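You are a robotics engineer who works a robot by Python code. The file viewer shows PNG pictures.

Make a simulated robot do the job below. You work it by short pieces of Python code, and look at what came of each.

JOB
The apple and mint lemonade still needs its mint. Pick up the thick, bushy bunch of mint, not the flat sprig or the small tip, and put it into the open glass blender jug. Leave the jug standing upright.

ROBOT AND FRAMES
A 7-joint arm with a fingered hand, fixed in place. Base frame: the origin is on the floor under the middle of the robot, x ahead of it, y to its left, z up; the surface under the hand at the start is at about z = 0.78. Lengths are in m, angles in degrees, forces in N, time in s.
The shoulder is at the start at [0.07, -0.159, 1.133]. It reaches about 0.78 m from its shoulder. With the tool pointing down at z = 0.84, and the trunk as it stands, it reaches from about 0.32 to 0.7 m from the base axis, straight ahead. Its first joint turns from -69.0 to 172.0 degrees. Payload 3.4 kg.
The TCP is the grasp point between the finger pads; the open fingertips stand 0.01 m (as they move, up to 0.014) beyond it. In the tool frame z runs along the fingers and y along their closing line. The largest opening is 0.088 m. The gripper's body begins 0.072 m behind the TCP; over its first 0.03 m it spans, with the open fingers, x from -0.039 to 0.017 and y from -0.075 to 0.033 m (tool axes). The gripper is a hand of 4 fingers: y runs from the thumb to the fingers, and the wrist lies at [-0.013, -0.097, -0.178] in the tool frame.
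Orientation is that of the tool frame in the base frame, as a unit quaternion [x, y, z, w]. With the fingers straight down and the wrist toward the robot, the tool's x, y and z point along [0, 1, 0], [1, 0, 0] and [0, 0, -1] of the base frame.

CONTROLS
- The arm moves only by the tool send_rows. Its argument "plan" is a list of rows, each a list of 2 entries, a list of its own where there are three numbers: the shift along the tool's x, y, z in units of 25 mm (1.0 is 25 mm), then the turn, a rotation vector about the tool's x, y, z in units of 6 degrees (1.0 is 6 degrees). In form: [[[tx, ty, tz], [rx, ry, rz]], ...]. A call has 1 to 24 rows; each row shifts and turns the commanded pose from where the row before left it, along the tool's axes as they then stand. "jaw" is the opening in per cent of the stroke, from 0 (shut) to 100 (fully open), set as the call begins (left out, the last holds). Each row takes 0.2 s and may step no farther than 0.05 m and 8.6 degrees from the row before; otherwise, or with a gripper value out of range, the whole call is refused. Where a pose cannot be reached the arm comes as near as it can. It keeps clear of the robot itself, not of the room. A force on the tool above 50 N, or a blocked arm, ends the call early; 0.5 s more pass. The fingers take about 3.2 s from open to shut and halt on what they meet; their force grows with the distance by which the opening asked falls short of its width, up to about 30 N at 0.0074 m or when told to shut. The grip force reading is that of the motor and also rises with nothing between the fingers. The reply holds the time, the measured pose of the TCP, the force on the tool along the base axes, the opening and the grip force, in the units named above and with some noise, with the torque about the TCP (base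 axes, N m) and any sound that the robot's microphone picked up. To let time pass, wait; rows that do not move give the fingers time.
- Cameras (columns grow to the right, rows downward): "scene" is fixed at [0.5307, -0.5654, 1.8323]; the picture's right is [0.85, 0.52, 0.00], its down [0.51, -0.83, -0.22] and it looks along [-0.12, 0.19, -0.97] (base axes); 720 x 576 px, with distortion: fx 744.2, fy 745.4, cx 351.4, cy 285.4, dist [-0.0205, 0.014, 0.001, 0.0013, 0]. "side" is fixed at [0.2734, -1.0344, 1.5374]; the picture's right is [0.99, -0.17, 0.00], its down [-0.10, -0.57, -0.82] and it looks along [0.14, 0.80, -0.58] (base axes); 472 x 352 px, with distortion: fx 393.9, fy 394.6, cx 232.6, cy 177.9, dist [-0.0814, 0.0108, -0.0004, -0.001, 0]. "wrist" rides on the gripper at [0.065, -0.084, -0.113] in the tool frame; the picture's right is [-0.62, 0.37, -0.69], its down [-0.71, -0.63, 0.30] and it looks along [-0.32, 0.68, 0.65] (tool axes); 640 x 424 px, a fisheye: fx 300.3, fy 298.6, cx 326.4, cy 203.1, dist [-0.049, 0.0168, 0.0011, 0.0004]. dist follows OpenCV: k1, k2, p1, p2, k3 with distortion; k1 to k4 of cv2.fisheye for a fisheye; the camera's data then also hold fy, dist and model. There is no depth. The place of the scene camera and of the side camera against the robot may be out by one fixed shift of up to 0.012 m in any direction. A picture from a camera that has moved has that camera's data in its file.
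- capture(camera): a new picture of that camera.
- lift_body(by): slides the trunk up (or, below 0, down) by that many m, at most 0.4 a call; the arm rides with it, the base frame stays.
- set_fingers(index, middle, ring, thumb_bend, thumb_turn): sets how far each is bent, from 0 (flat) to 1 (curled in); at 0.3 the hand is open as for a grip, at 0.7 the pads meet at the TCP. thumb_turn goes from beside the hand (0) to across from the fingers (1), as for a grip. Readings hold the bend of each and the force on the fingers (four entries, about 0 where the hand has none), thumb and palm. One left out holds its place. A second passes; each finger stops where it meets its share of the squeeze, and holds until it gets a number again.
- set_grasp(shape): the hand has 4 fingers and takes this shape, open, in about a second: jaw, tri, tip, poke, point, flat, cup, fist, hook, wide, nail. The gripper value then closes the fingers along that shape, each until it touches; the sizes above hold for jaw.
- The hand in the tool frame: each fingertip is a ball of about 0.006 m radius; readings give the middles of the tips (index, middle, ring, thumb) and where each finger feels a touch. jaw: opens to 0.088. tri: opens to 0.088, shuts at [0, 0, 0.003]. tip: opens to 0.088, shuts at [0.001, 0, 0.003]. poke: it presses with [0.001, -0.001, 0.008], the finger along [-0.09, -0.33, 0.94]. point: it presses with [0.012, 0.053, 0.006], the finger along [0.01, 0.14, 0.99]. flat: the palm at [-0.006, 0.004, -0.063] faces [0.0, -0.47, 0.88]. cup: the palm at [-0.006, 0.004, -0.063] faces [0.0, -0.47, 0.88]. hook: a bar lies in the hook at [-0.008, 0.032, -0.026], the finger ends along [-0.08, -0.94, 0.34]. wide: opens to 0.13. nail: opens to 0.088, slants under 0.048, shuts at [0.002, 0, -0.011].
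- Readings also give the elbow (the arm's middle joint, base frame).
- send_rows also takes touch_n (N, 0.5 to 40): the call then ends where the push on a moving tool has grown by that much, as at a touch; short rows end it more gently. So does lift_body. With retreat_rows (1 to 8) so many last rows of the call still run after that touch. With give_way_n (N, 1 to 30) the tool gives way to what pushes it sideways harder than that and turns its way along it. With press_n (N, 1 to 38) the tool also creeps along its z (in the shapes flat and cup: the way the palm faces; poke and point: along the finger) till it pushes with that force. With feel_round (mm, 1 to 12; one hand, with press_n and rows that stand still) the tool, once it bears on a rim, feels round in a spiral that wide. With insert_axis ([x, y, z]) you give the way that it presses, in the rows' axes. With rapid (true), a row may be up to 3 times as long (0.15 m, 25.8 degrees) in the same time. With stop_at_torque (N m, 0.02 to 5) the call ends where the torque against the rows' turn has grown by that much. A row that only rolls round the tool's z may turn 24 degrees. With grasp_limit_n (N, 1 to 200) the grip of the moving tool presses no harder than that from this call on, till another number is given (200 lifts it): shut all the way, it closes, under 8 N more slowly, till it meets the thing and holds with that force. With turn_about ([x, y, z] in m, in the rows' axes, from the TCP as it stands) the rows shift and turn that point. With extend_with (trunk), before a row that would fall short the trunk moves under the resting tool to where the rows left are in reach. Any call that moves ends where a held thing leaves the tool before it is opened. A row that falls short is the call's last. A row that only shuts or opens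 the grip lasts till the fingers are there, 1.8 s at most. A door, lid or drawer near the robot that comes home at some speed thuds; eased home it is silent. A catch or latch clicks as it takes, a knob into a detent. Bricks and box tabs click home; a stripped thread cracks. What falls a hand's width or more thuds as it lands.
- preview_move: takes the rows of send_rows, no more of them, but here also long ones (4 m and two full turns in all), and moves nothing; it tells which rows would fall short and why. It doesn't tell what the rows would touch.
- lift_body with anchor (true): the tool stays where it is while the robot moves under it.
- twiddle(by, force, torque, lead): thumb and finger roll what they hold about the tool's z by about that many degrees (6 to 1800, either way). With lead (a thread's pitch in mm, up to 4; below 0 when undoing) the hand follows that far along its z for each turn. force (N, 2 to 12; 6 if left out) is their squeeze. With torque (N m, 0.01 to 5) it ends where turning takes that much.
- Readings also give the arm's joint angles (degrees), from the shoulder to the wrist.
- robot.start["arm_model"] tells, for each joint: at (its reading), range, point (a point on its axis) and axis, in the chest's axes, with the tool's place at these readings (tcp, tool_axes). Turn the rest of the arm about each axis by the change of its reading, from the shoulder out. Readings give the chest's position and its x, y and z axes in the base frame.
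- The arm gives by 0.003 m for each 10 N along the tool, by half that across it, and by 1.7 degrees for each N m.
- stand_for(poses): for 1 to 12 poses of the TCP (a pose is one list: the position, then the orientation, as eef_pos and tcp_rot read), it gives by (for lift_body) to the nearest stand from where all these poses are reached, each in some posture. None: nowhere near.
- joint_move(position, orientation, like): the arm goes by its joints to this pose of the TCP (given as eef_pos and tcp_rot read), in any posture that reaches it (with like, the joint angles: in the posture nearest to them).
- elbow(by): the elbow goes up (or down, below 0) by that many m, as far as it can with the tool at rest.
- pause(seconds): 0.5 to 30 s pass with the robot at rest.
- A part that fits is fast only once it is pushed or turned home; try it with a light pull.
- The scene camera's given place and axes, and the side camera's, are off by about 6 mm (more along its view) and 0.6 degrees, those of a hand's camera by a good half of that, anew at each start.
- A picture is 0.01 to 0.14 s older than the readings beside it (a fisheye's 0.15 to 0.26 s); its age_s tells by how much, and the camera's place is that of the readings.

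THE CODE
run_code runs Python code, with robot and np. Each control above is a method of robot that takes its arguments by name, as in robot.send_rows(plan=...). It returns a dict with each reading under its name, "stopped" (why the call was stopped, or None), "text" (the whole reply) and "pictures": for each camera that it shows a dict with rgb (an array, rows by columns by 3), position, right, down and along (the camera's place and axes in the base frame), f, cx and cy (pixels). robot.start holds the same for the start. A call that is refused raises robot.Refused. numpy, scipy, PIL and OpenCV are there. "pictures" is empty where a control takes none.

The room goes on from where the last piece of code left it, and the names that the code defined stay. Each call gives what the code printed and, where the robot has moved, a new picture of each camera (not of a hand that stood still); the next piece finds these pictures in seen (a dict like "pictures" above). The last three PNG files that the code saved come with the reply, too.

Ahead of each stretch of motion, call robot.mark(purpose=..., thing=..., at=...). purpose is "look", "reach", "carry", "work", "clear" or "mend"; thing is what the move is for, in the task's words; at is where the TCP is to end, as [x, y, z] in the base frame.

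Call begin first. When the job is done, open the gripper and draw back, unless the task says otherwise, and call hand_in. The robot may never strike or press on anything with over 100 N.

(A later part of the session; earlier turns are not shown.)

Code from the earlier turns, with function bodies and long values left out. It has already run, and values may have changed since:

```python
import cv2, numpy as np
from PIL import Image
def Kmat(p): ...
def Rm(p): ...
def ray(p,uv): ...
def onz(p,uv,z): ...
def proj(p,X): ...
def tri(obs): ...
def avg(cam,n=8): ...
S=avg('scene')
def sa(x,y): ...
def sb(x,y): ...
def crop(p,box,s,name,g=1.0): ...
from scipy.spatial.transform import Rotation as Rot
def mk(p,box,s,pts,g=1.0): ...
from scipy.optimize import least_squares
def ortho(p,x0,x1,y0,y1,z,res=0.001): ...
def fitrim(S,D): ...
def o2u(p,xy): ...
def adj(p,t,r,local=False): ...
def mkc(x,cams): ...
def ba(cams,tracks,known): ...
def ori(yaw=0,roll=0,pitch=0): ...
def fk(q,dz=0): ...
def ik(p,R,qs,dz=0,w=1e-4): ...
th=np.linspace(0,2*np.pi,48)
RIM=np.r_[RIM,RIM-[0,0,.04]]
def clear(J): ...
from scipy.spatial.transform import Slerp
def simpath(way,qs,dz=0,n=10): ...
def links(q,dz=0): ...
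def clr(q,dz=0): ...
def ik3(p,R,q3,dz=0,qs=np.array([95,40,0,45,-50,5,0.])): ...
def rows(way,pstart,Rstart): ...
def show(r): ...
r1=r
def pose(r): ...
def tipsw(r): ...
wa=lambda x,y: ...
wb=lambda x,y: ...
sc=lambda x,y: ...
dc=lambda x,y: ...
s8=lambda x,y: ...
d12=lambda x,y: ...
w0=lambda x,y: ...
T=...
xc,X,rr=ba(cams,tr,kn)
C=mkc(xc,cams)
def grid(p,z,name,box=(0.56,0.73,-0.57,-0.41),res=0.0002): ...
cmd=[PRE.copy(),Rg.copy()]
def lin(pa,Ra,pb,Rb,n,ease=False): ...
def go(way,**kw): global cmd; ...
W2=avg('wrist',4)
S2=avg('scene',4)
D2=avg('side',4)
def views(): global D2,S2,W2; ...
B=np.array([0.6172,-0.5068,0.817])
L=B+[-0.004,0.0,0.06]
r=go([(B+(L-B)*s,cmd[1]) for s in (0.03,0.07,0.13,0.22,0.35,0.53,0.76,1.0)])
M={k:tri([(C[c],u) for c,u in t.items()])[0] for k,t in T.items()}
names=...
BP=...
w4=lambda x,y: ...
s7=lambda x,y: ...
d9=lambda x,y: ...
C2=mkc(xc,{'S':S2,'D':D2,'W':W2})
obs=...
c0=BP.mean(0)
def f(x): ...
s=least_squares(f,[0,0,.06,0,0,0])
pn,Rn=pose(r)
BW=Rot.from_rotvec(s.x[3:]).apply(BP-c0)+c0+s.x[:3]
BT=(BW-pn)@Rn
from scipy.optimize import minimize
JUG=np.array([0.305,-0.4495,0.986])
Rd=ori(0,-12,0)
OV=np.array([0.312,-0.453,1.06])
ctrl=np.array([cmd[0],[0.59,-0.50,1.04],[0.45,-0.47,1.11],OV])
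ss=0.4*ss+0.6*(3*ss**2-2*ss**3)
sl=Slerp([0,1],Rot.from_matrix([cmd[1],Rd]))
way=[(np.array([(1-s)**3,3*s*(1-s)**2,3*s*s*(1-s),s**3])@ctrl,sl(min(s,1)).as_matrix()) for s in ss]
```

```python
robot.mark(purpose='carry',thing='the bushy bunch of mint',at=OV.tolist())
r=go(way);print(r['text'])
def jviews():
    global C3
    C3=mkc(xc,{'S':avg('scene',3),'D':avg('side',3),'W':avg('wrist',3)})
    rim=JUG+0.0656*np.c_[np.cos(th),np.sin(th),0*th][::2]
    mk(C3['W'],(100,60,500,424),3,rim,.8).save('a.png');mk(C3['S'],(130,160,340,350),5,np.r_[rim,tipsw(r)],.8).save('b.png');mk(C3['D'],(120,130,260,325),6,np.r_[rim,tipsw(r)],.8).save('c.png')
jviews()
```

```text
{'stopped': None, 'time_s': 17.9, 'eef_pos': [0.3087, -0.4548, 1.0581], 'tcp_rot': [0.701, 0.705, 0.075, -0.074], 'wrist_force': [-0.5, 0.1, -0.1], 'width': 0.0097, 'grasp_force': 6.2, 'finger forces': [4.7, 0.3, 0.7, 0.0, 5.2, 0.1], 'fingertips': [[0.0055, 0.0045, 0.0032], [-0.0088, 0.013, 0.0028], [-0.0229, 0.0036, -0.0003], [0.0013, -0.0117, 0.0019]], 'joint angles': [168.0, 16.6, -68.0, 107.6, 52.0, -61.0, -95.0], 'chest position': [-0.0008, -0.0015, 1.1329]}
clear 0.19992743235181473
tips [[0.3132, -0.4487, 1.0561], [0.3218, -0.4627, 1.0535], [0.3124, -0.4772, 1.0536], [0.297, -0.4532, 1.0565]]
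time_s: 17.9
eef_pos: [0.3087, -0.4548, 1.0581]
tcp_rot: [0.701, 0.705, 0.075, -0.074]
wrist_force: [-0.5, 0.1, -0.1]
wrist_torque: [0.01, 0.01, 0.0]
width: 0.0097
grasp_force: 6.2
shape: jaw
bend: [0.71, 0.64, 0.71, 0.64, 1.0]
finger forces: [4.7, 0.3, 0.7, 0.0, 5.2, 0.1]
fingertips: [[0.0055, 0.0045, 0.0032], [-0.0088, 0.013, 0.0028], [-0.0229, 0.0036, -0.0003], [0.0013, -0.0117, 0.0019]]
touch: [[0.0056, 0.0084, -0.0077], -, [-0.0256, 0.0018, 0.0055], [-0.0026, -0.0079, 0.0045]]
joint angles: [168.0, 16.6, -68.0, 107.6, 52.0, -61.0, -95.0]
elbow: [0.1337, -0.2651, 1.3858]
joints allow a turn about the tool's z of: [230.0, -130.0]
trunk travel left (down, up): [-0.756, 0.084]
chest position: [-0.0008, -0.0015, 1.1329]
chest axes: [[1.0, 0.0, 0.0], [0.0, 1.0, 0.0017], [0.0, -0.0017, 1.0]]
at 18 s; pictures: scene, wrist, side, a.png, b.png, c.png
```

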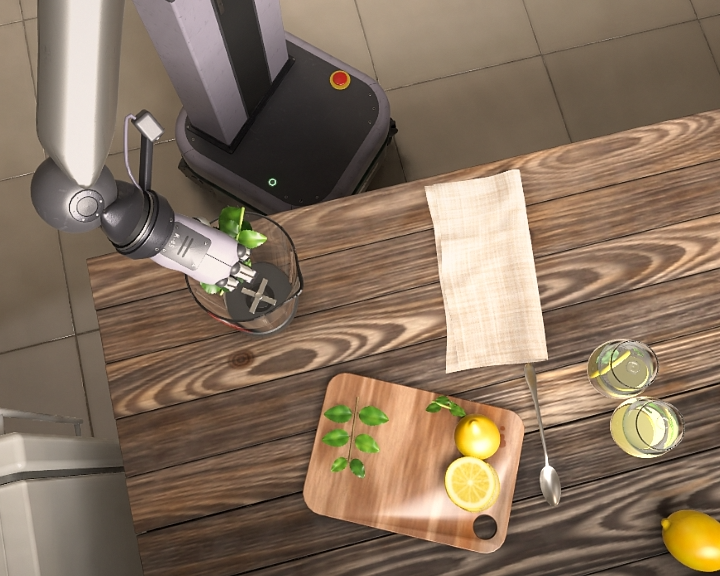

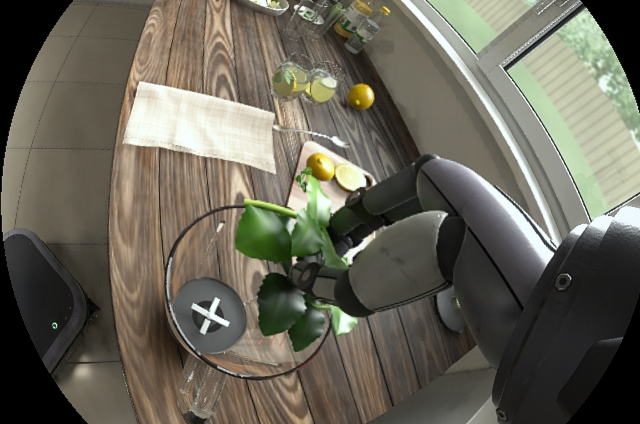

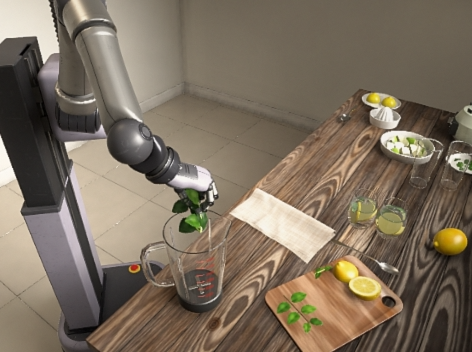

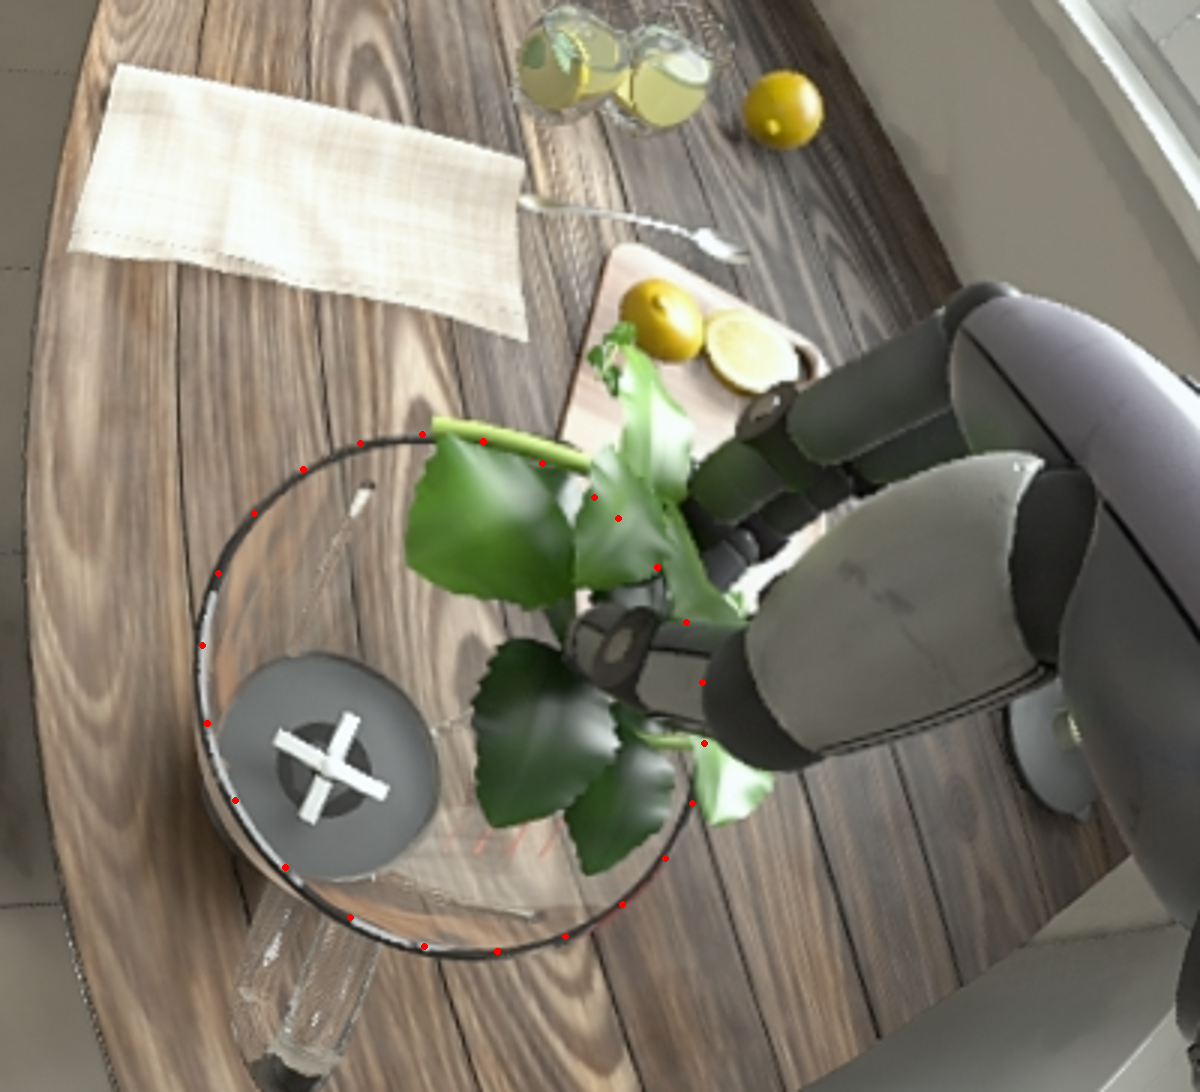

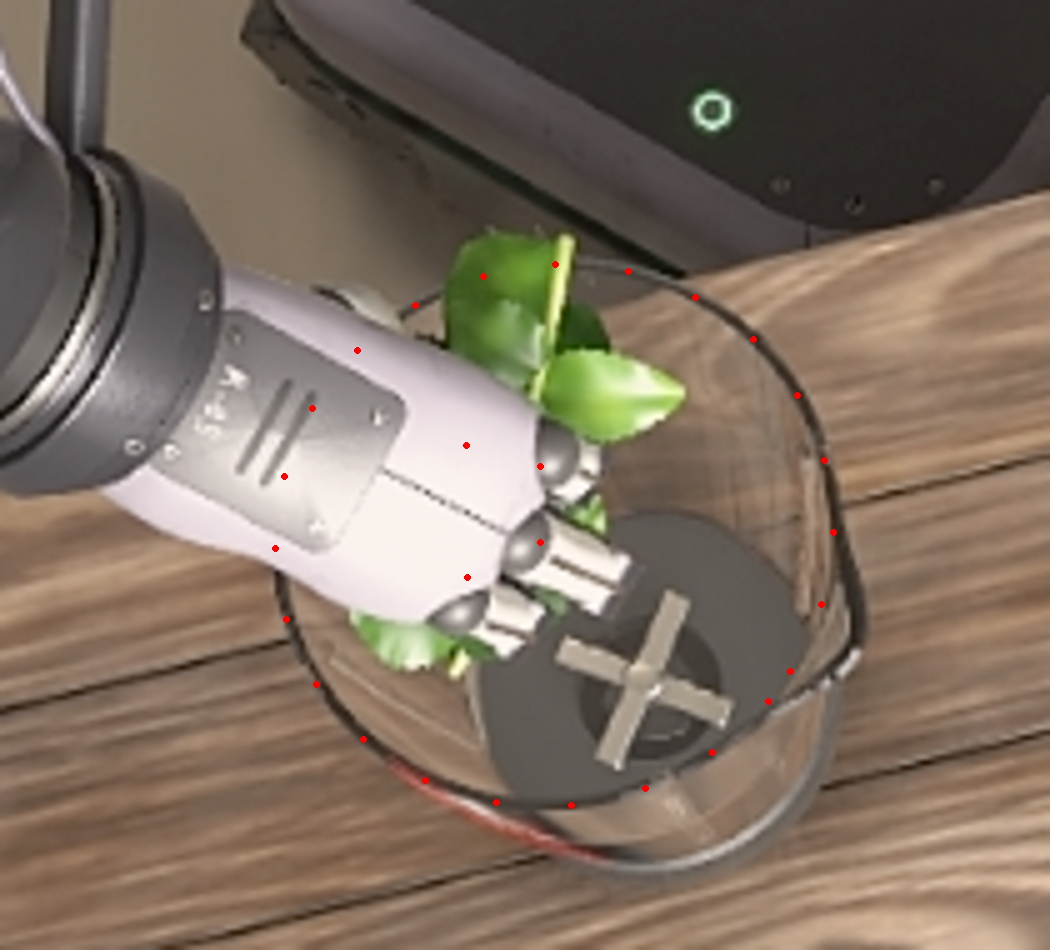

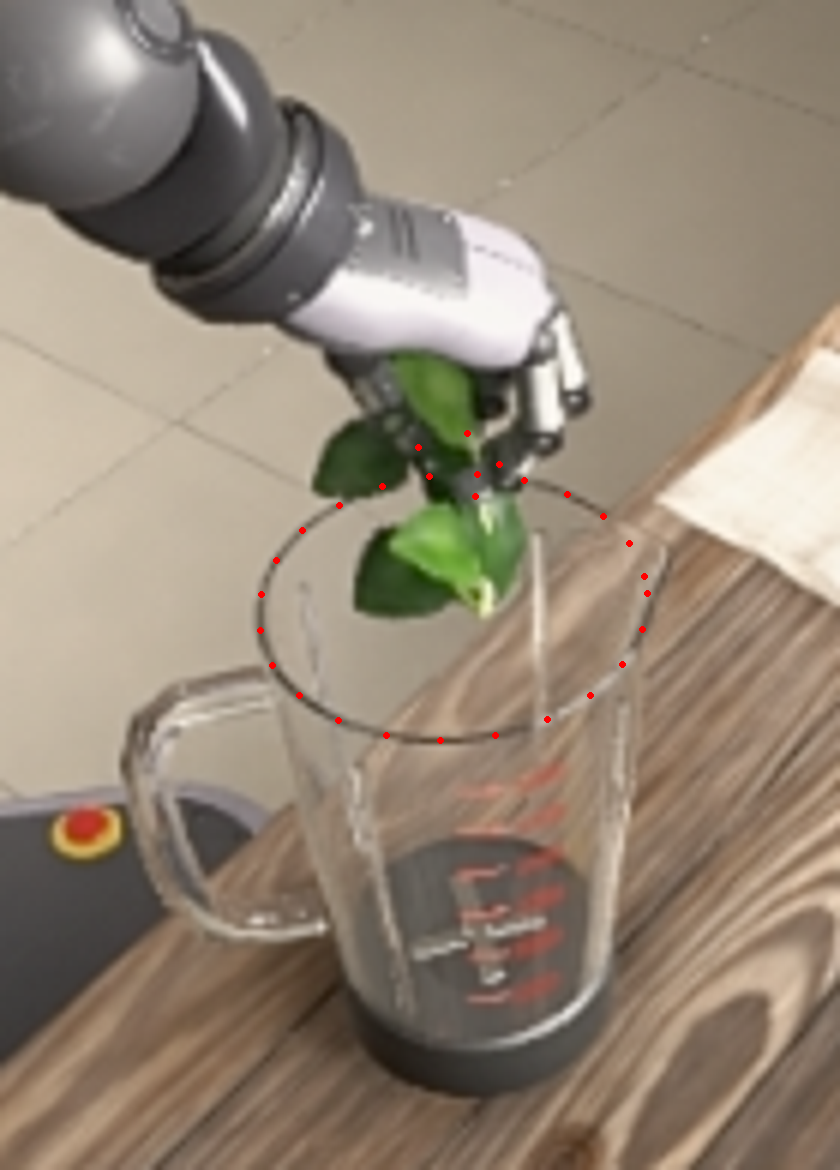

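```python
s5=lambda x,y:(130+x/5-.5,160+y/5-.5); d6=lambda x,y:(120+x/6-.5,130+y/6-.5)
pn,Rn=pose(r)
def tt(o,p,R):
    X,e=tri(o);return ((X-p)@R).round(4),e
print('closed ringPIP',tt([(C['S'],s5(527,632)),(C['D'],d6(545,437))],pn,Rn))
print('closed ringMCP',tt([(C['S'],s5(462,610)),(C['D'],d6(540,348))],pn,Rn))
print('closed midPIP',tt([(C['S'],s5(608,583)),(C['D'],d6(573,398))],pn,Rn))
pa=np.array([0.6179,-0.5051,0.8218]);Ra=Rot.from_quat([0.635,0.735,-0.167,0.166]).as_matrix()
print('68 ringPIP',tt([(C['S'],s7(628,585)),(C['D'],d9(633,420))],pa,Ra))
print('68 ringDIP',tt([(C['S'],s7(582,625)),(C['D'],d9(626,508))],pa,Ra))
print('68 ringMCP',tt([(C['S'],s7(585,462)),(C['D'],d9(548,325))],pa,Ra))
print('68 thumbIP',tt([(C['S'],s7(208,345)),(C['D'],d9(298,540))],pa,Ra))
p1,R1=pose(r1)
print('100 ringPIP',tt([(C['S'],sc(893,385)),(C['D'],dc(675,818))],p1,R1))
print('100 ringDIP',tt([(C['S'],sc(872,425)),(C['D'],dc(682,888))],p1,R1))
print('100 thumbIP',tt([(C['S'],sc(548,145)),(C['D'],dc(362,890))],p1,R1))
for n,o in [('base',[('S',s5(455,675)),('D',d6(485,615))]),('stem+y',[('S',s5(567,237)),('W',(100+435/3-.5,60+425/3-.5))]),('leafR',[('S',s5(687,392)),('W',(100+627/3-.5,60+347/3-.5))]),('dark1',[('D',d6(313,492)),('W',(100+493/3-.5,60+827/3-.5))]),('dark2',[('D',d6(357,610)),('W',(100+590/3-.5,60+873/3-.5))]),('leaf3',[('D',d6(390,543)),('W',(100+715/3-.5,60+824/3-.5))])]:
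    print(n,tt([(C3[c],u) for c,u in o],pn,Rn))
```

```text
closed ringPIP (array([-0.0236,  0.0266, -0.0263]), [0.0011, 0.0011])
closed ringMCP (array([-0.0226,  0.0244, -0.0673]), [0.0003, 0.0003])
closed midPIP (array([-0.0068,  0.0368, -0.0237]), [0.0001, 0.0001])
68 ringPIP (array([-0.0271,  0.0443, -0.0374]), [0.0007, 0.0007])
68 ringDIP (array([-0.0246,  0.043 , -0.013 ]), [0.0004, 0.0004])
68 ringMCP (array([-0.0234,  0.0246, -0.0656]), [0.0003, 0.0003])
68 thumbIP (array([-0.0036, -0.0391, -0.0165]), [0.0003, 0.0003])
100 ringPIP (array([-0.0261,  0.0476, -0.0364]), [0.0003, 0.0003])
100 ringDIP (array([-0.0233,  0.0514, -0.0127]), [0.0004, 0.0004])
100 thumbIP (array([-0.0031, -0.046 , -0.0201]), [0.001, 0.001])
base (array([-0.046 ,  0.0032,  0.031 ]), [0.0002, 0.0002])
stem+y (array([ 0.0505, -0.0128, -0.0066]), [0.0008, 0.0008])
leafR (array([ 0.0344,  0.0271, -0.0076]), [0.001, 0.001])
dark1 (array([-0.002 , -0.047 ,  0.0146]), [0.0005, 0.0005])
dark2 (array([-0.0367, -0.0373,  0.0333]), [0.0007, 0.0007])
leaf3 (array([-0.0349, -0.0253,  0.0027]), [0.0009, 0.0009])
at 18 s; pictures: none, as the robot has not moved
```

```python
H=np.array([[-0.026,0.044,-0.036,.009],[-0.0246,0.043,-0.013,.008],[-0.023,0.0246,-0.066,.012],[-0.0245,0.035,-0.05,.009],[-0.008,0.049,-0.033,.009],[0.009,0.040,-0.036,.009],[-0.0226,0.036,0,.007],[0,-0.036,0.003,.008],[-0.002,-0.04,-0.017,.010],[0,-0.042,-0.045,.014],[0,-0.045,-0.07,.018],[-0.039,-0.075,-0.09,0],[0.017,-0.075,-0.09,0],[-0.039,0,-0.075,0],[0.065,-0.084,-0.113,.03]])
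def gap(Q,rad):
    rr=np.linalg.norm(Q[:,:2]-JUG[:2],axis=1);h=Q[:,2]-JUG[2]
    return np.where(h<0,0.063+0.085*h-rr,np.hypot(h,np.maximum(0.063-rr,0)))-rad
def marg(p,R): return gap(H[:,:3]@R.T+p,H[:,3]).min(),gap(BT@R.T+p,0).min()
for z in (0.97,0.96,0.95,0.94):
    def obj(x):
        a,b=marg(np.r_[x[:2],z],ori(0,x[2]*1000,x[3]*1000));return -min(a,b+0.001)+0.05*(abs(x[2]+.012)+abs(x[3]))
    x0=np.array([0.305,-0.448,-0.005,0.005]);m=minimize(obj,x0,method='Nelder-Mead',options={'initial_simplex':np.r_[[x0],x0+0.005*np.eye(4)],'xatol':1e-5,'fatol':1e-6})
    print(z,m.x.round(4),np.round(marg(np.r_[m.x[:2],z],ori(0,m.x[2]*1000,m.x[3]*1000)),4))
```

```text
0.97 [ 0.3048 -0.4497  0.0023  0.011 ] [0.0096 0.0086]
0.96 [ 0.3032 -0.4484 -0.0005  0.0049] [0.0078 0.0068]
0.95 [ 0.3042 -0.4474  0.0022  0.0018] [0.0061 0.0051]
0.94 [ 3.046e-01 -4.464e-01 -4.000e-04  1.900e-03] [0.0049 0.0039]
at 18 s; pictures: none, as the robot has not moved
```

```python
Ri=ori(0,0,4);IN=np.array([0.304,-0.448,0.955]);MID=np.array([0.305,-0.448,1.005])
robot.mark(purpose='carry',thing='the bushy bunch of mint',at=IN.tolist())
r=go(lin(*cmd,MID,Ri,5))
print(marg(*pose(r)))
if not r['stopped'] and r['grasp_force']>1:
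    r=go(lin(*cmd,IN,Ri,10),touch_n=3)
print(marg(*pose(r)));print(r['text']);jviews()
```

```text
{'stopped': None, 'time_s': 19.3, 'eef_pos': [0.3033, -0.449, 1.0056], 'tcp_rot': [0.704, 0.709, 0.026, 0.023], 'wrist_force': [-1.2, 0.8, 0.3], 'width': 0.0096, 'grasp_force': 5.6, 'finger forces': [4.9, 0.3, 0.6, 0.1, 5.4, 0.1], 'fingertips': [[0.0055, 0.0045, 0.0032], [-0.0083, 0.0133, 0.004], [-0.0229, 0.0036, -0.0003], [0.0013, -0.0117, 0.0019]], 'joint angles': [166.1, 15.9, -67.7, 121.3, 71.0, -47.7, -122.8], 'chest position': [-0.0008, -0.0015, 1.1328]}
clear 0.14616103458120855
tips [[0.308, -0.4435, 1.0027], [0.3169, -0.4572, 1.0025], [0.307, -0.4719, 1.0061], [0.2918, -0.4478, 1.0029]]
(np.float64(0.02122735624722585), np.float64(0.009754979585808538))
{'stopped': None, 'time_s': 21.8, 'eef_pos': [0.3025, -0.4493, 0.9547], 'tcp_rot': [0.704, 0.71, 0.027, 0.022], 'wrist_force': [0.0, -0.3, -0.3], 'width': 0.011, 'grasp_force': 5.4, 'finger forces': [4.7, 0.5, 0.9, 0.0, 5.8, 0.0], 'fingertips': [[0.0055, 0.0045, 0.0032], [-0.0087, 0.0118, 0.0034], [-0.0234, 0.0048, 0.0003], [-0.0004, -0.0119, 0.0023]], 'joint angles': [150.4, 18.9, -67.6, 121.8, 87.8, -56.5, -136.4], 'chest position': [-0.0003, -0.0012, 1.1345]}
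clear 0.0972835830641038
tips [[0.3072, -0.4437, 0.9519], [0.3146, -0.4579, 0.9521], [0.3075, -0.4727, 0.9546], [0.2908, -0.4498, 0.9516]]
(np.float64(0.004813198862636382), np.float64(0.004727295808864655))
time_s: 21.8
eef_pos: [0.3025, -0.4493, 0.9547]
tcp_rot: [0.704, 0.71, 0.027, 0.022]
wrist_force: [0.0, -0.3, -0.3]
wrist_torque: [-0.02, 0.01, 0.01]
width: 0.011
grasp_force: 5.4
shape: jaw
bend: [0.71, 0.65, 0.71, 0.64, 1.0]
finger forces: [4.7, 0.5, 0.9, 0.0, 5.8, 0.0]
fingertips: [[0.0055, 0.0045, 0.0032], [-0.0087, 0.0118, 0.0034], [-0.0234, 0.0048, 0.0003], [-0.0004, -0.0119, 0.0023]]
touch: [[0.0046, 0.0079, -0.0064], [-0.01, 0.0071, 0.0016], [-0.026, 0.0029, 0.0062], [-0.0015, -0.0077, 0.0033]]
joint angles: [150.4, 18.9, -67.6, 121.8, 87.8, -56.5, -136.4]
elbow: [0.207, -0.2749, 1.3527]
joints allow a turn about the tool's z of: [250.0, -160.0]
trunk travel left (down, up): [-0.756, 0.084]
chest position: [-0.0003, -0.0012, 1.1345]
chest axes: [[1.0, 0.0, -0.0001], [0.0, 1.0, 0.0017], [0.0001, -0.0017, 1.0]]
at 22 s; pictures: scene, wrist, side, a.png, b.png, c.png
```

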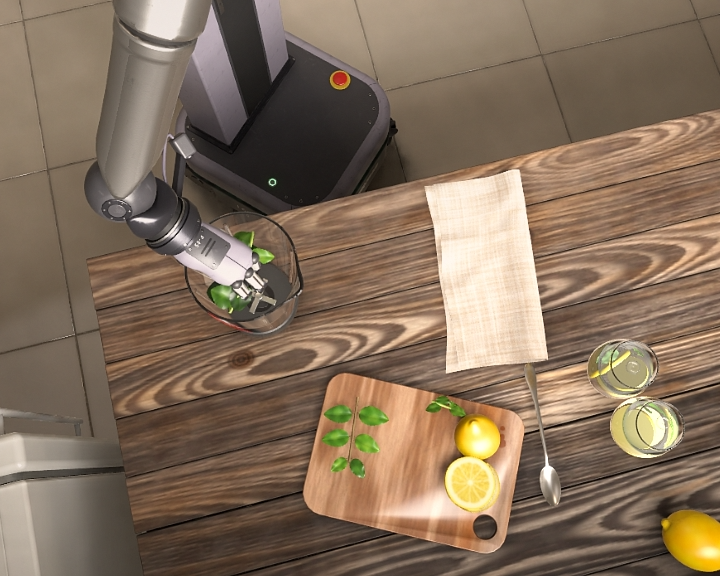

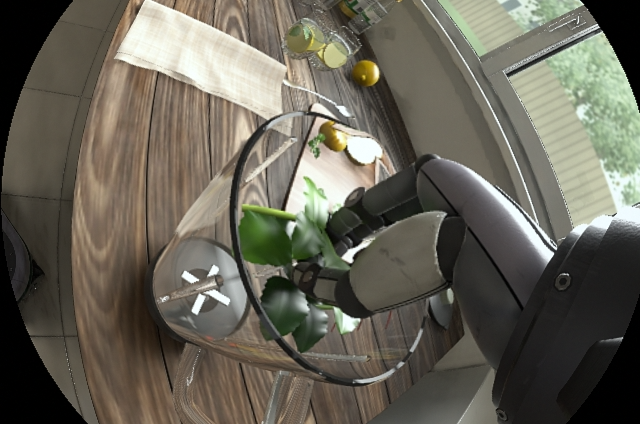

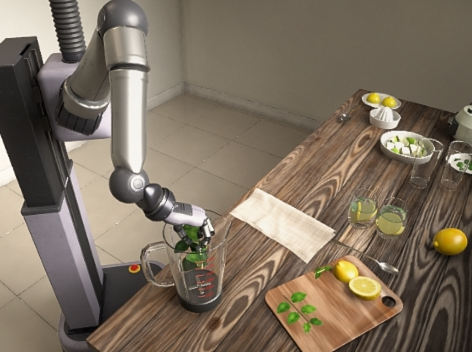

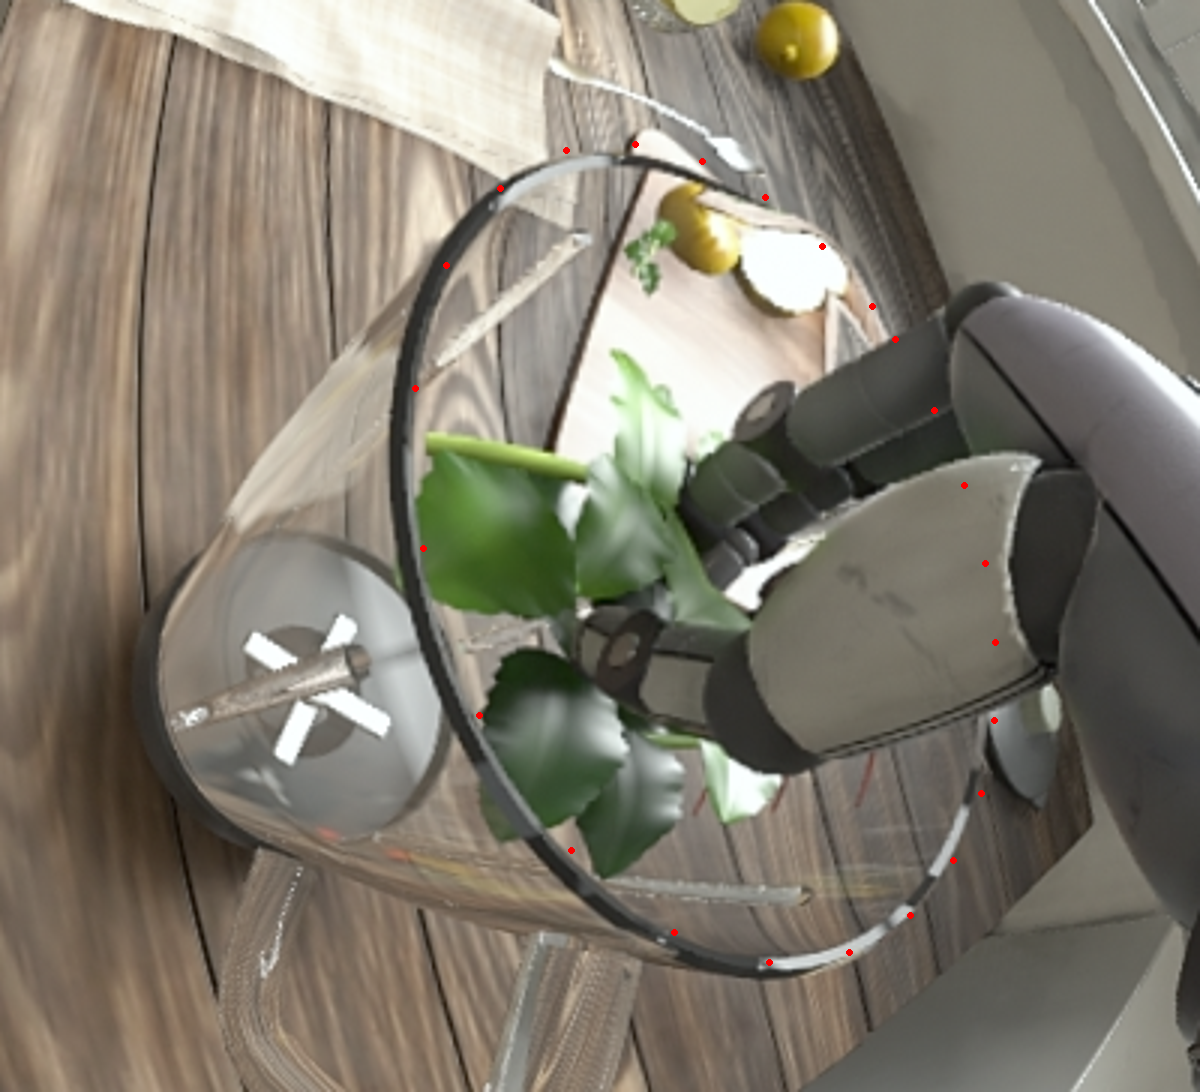

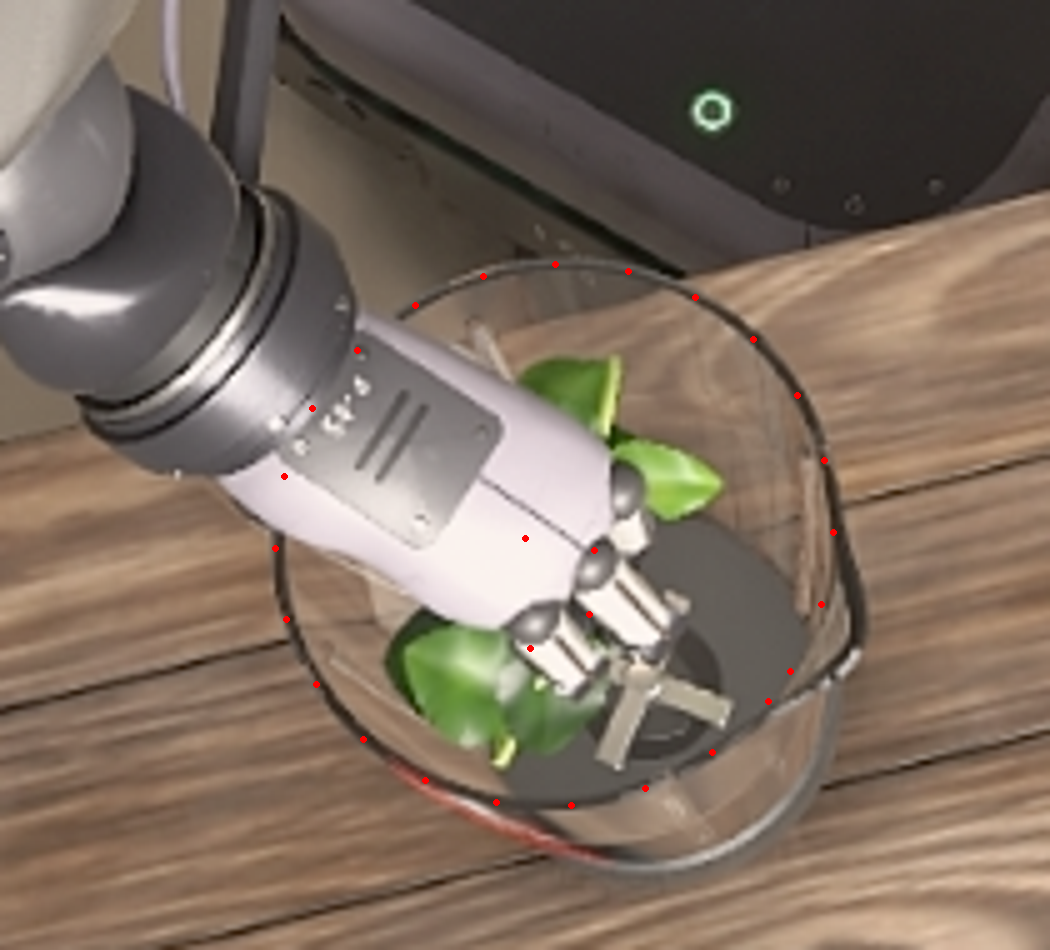

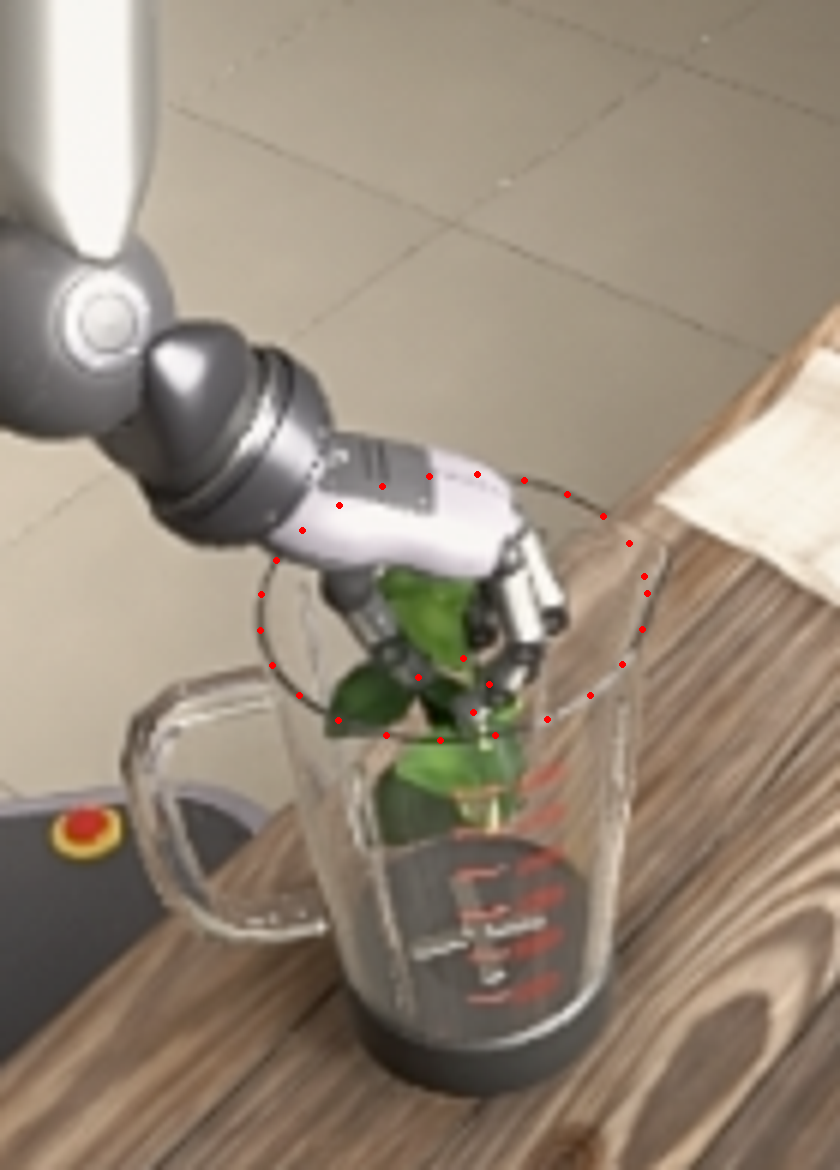

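```python
robot.mark(purpose='clear',thing='the bushy bunch of mint',at=IN.tolist())
r=go([(IN,Ri)]*3,jaw=60)
print(r['text']);jviews()
```

```text
{'stopped': None, 'time_s': 23.8, 'eef_pos': [0.3025, -0.4493, 0.9547], 'tcp_rot': [0.704, 0.71, 0.027, 0.022], 'wrist_force': [-0.3, -0.4, -0.9], 'width': 0.0518, 'grasp_force': 0.1, 'finger forces': [0.1, 0.0, 0.0, 0.1, 0.0, 0.0], 'fingertips': [[0.0047, 0.0322, 0.0038], [-0.0092, 0.0318, 0.0033], [-0.0228, 0.0333, 0.0001], [0.0002, -0.0324, 0.0021]], 'joint angles': [150.4, 18.9, -67.6, 121.8, 87.8, -56.5, -136.4], 'chest position': [-0.0003, -0.0011, 1.1345]}
clear 0.0972835830641038
tips [[0.3348, -0.4443, 0.9532], [0.3345, -0.4582, 0.9535], [0.3359, -0.4718, 0.9568], [0.2703, -0.4494, 0.9504]]
time_s: 23.8
eef_pos: [0.3025, -0.4493, 0.9547]
tcp_rot: [0.704, 0.71, 0.027, 0.022]
wrist_force: [-0.3, -0.4, -0.9]
mean force: [-0.25, -0.01, -0.07]
wrist_torque: [0.0, 0.01, -0.01]
width: 0.0518
grasp_force: 0.1
shape: jaw
bend: [0.46, 0.46, 0.46, 0.47, 1.0]
finger forces: [0.1, 0.0, 0.0, 0.1, 0.0, 0.0]
fingertips: [[0.0047, 0.0322, 0.0038], [-0.0092, 0.0318, 0.0033], [-0.0228, 0.0333, 0.0001], [0.0002, -0.0324, 0.0021]]
joint angles: [150.4, 18.9, -67.6, 121.8, 87.8, -56.5, -136.4]
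elbow: [0.207, -0.2749, 1.3527]
joints allow a turn about the tool's z of: [250.0, -160.0]
trunk travel left (down, up): [-0.756, 0.084]
chest position: [-0.0003, -0.0011, 1.1345]
chest axes: [[1.0, 0.0, -0.0001], [0.0, 1.0, 0.0016], [0.0001, -0.0016, 1.0]]
at 24 s; pictures: scene, wrist, side, a.png, b.png, c.png
```

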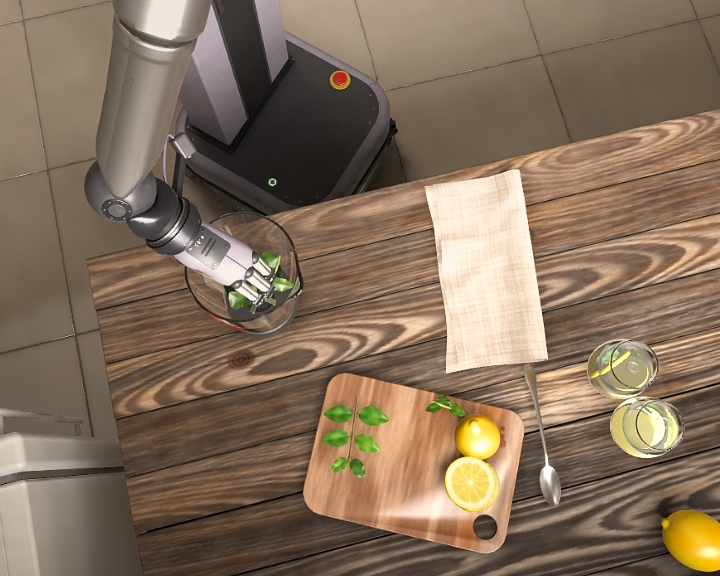

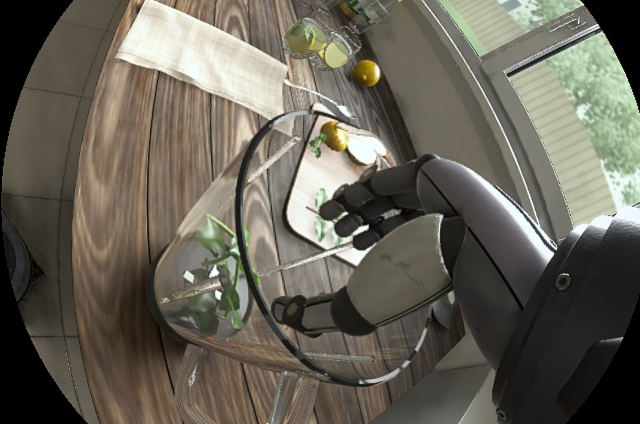

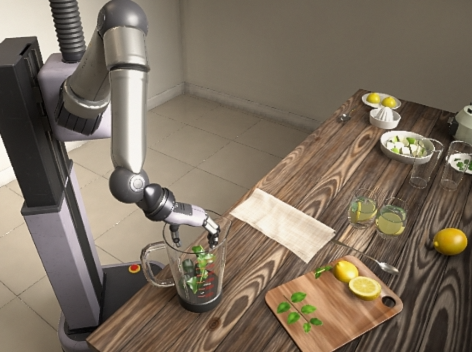

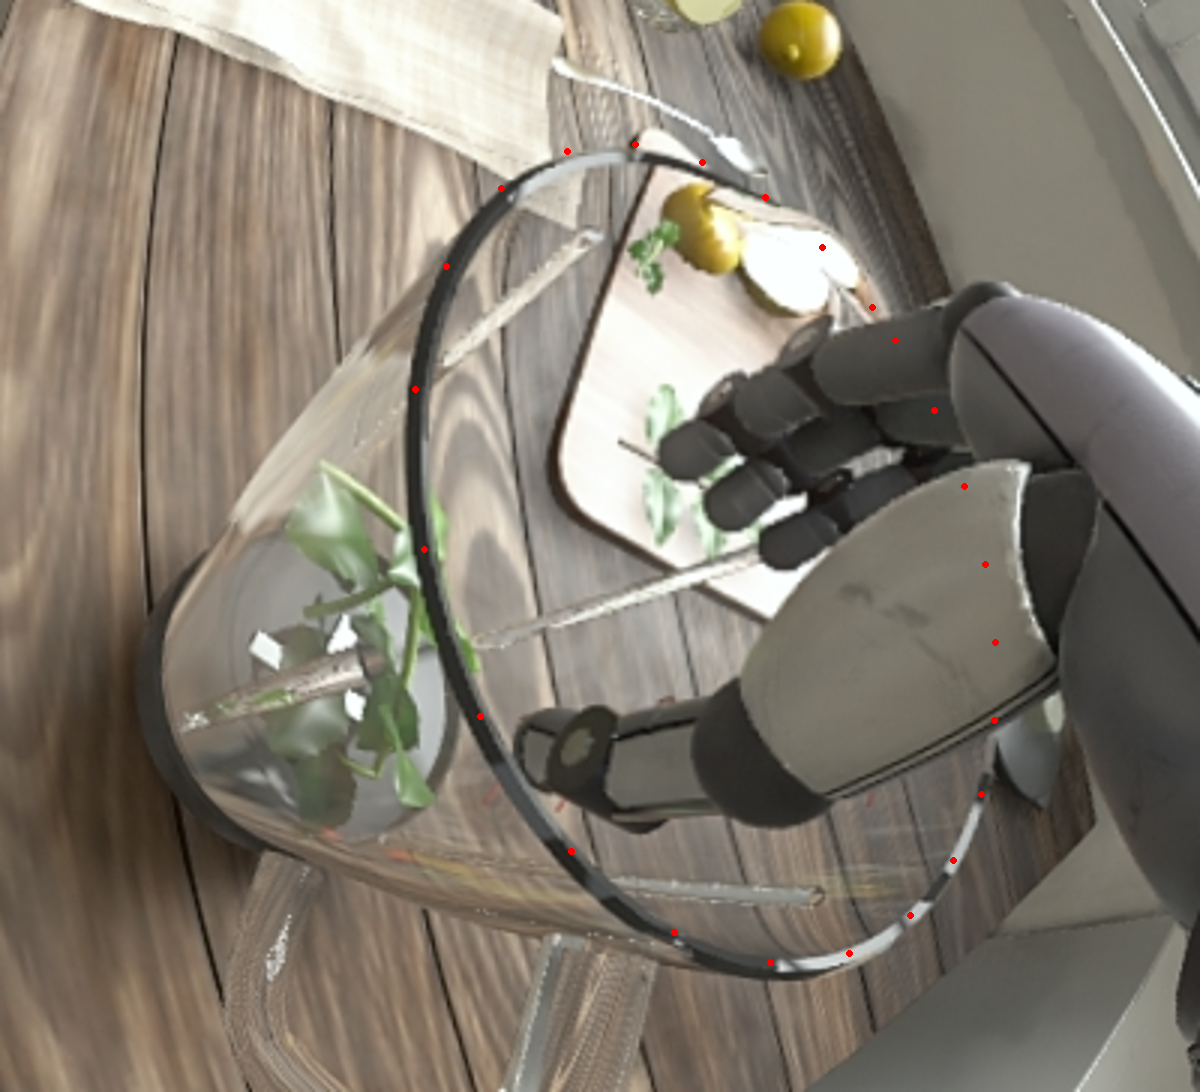

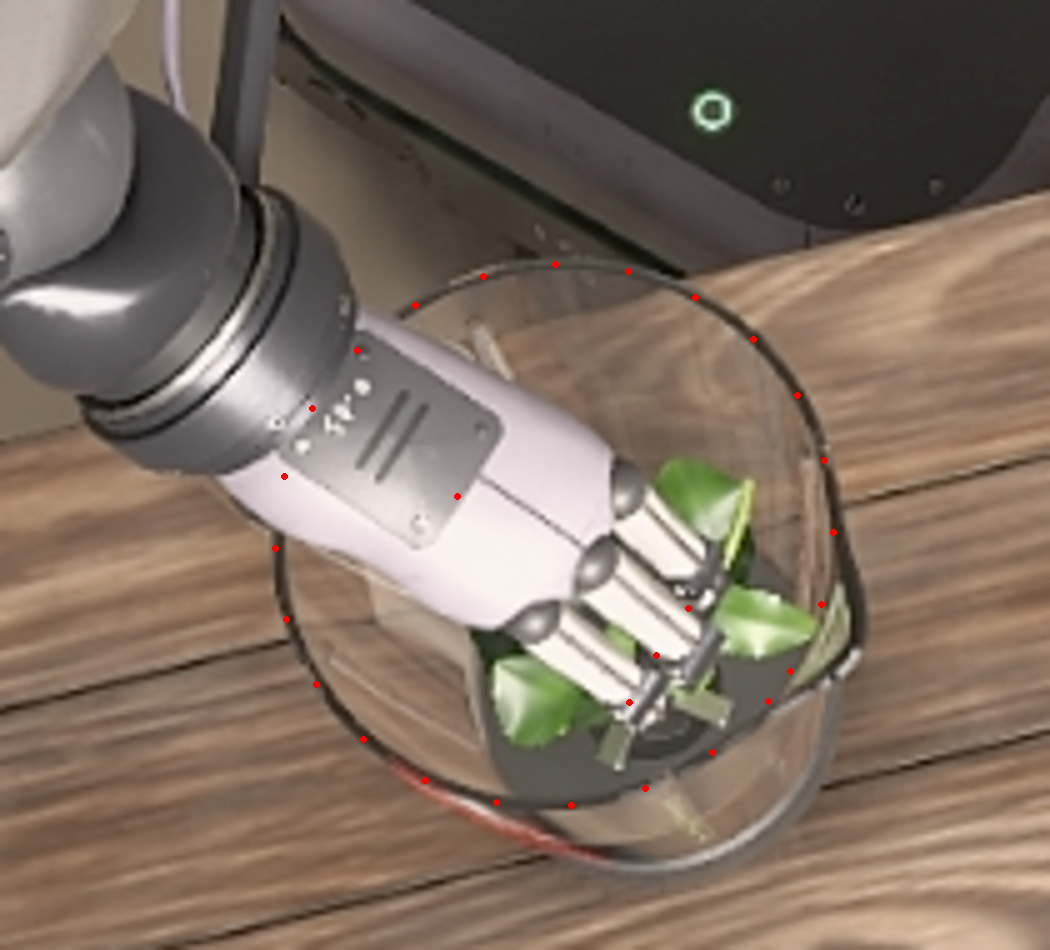

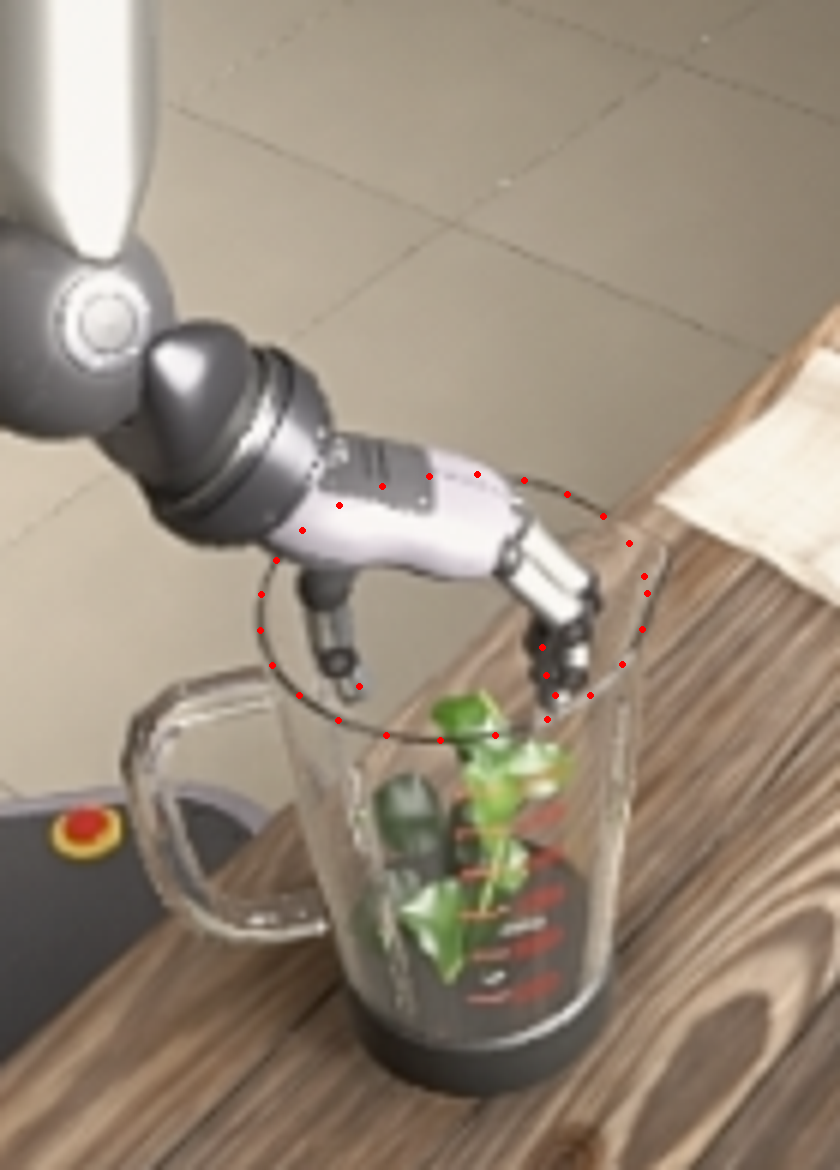

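```python
UP=np.array([0.304,-0.447,1.025]);END=np.array([0.41,-0.38,1.15]);Re=ori(0,0,0)
w1=lin(*cmd,UP,Ri,5);w2=lin(UP,Ri,END,Re,6)
pv=robot.preview_move(plan=rows(w1+w2,*cmd))['text'];print(pv)
if pv.startswith('every'):
    robot.mark(purpose='clear',thing='the blender jug',at=END.tolist())
    r=go(w1)
    if not r['stopped']: r=go(w2,jaw=100)
Sf=avg('scene',4);Df=avg('side',4)
crop(Sf,(140,190,330,350),5,'a.png');crop(Df,(125,195,250,325),7,'b.png')
Image.fromarray(np.clip(np.abs(Sf['rgb'].astype(int)-S['rgb'])*3,0,255).astype(np.uint8)).save('c.png')
```

```text
every row is in reach
fingertips at the last pose, as now bent (base frame): [[0.44, -0.376, 1.147], [0.44, -0.39, 1.147], [0.441, -0.404, 1.15], [0.375, -0.382, 1.148]]
{'stopped': None, 'time_s': 25.3, 'eef_pos': [0.3032, -0.449, 1.0247], 'tcp_rot': [0.704, 0.709, 0.026, 0.022], 'wrist_force': [-0.4, 0.2, -0.3], 'width': 0.0518, 'grasp_force': 0.0, 'finger forces': [0.0, 0.0, 0.0, 0.0, 0.0, 0.1], 'fingertips': [[0.0047, 0.0322, 0.0038], [-0.0092, 0.0318, 0.0033], [-0.0228, 0.0333, 0.0001], [0.0002, -0.0324, 0.0021]], 'joint angles': [153.8, 8.7, -73.4, 120.6, 78.7, -62.3, -123.2], 'chest position': [-0.0004, -0.001, 1.1343]}
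clear 0.16673418054321765
tips [[0.3355, -0.4441, 1.0231], [0.3352, -0.458, 1.0235], [0.3366, -0.4716, 1.0267], [0.271, -0.449, 1.0204]]
{'stopped': None, 'time_s': 27.1, 'eef_pos': [0.4078, -0.3826, 1.1504], 'tcp_rot': [0.705, 0.709, 0.002, -0.003], 'wrist_force': [0.0, -0.4, 0.0], 'width': 0.0811, 'grasp_force': 0.1, 'finger forces': [0.1, 0.0, 0.1, 0.0, 0.0, 0.0], 'fingertips': [[0.0054, 0.0487, 0.0019], [-0.009, 0.0511, 0.0034], [-0.0229, 0.0513, 0.0012], [0.0005, -0.0501, 0.0016]], 'joint angles': [150.3, -13.5, -69.3, 106.3, 71.4, -70.7, -85.4], 'chest position': [-0.0002, -0.0009, 1.1348]}
clear 0.29686729836921294
tips [[0.4565, -0.3769, 1.1485], [0.4589, -0.3913, 1.1469], [0.4592, -0.4052, 1.149], [0.3577, -0.3824, 1.1489]]
at 28 s; pictures: scene, wrist, side, a.png, b.png, c.png
```

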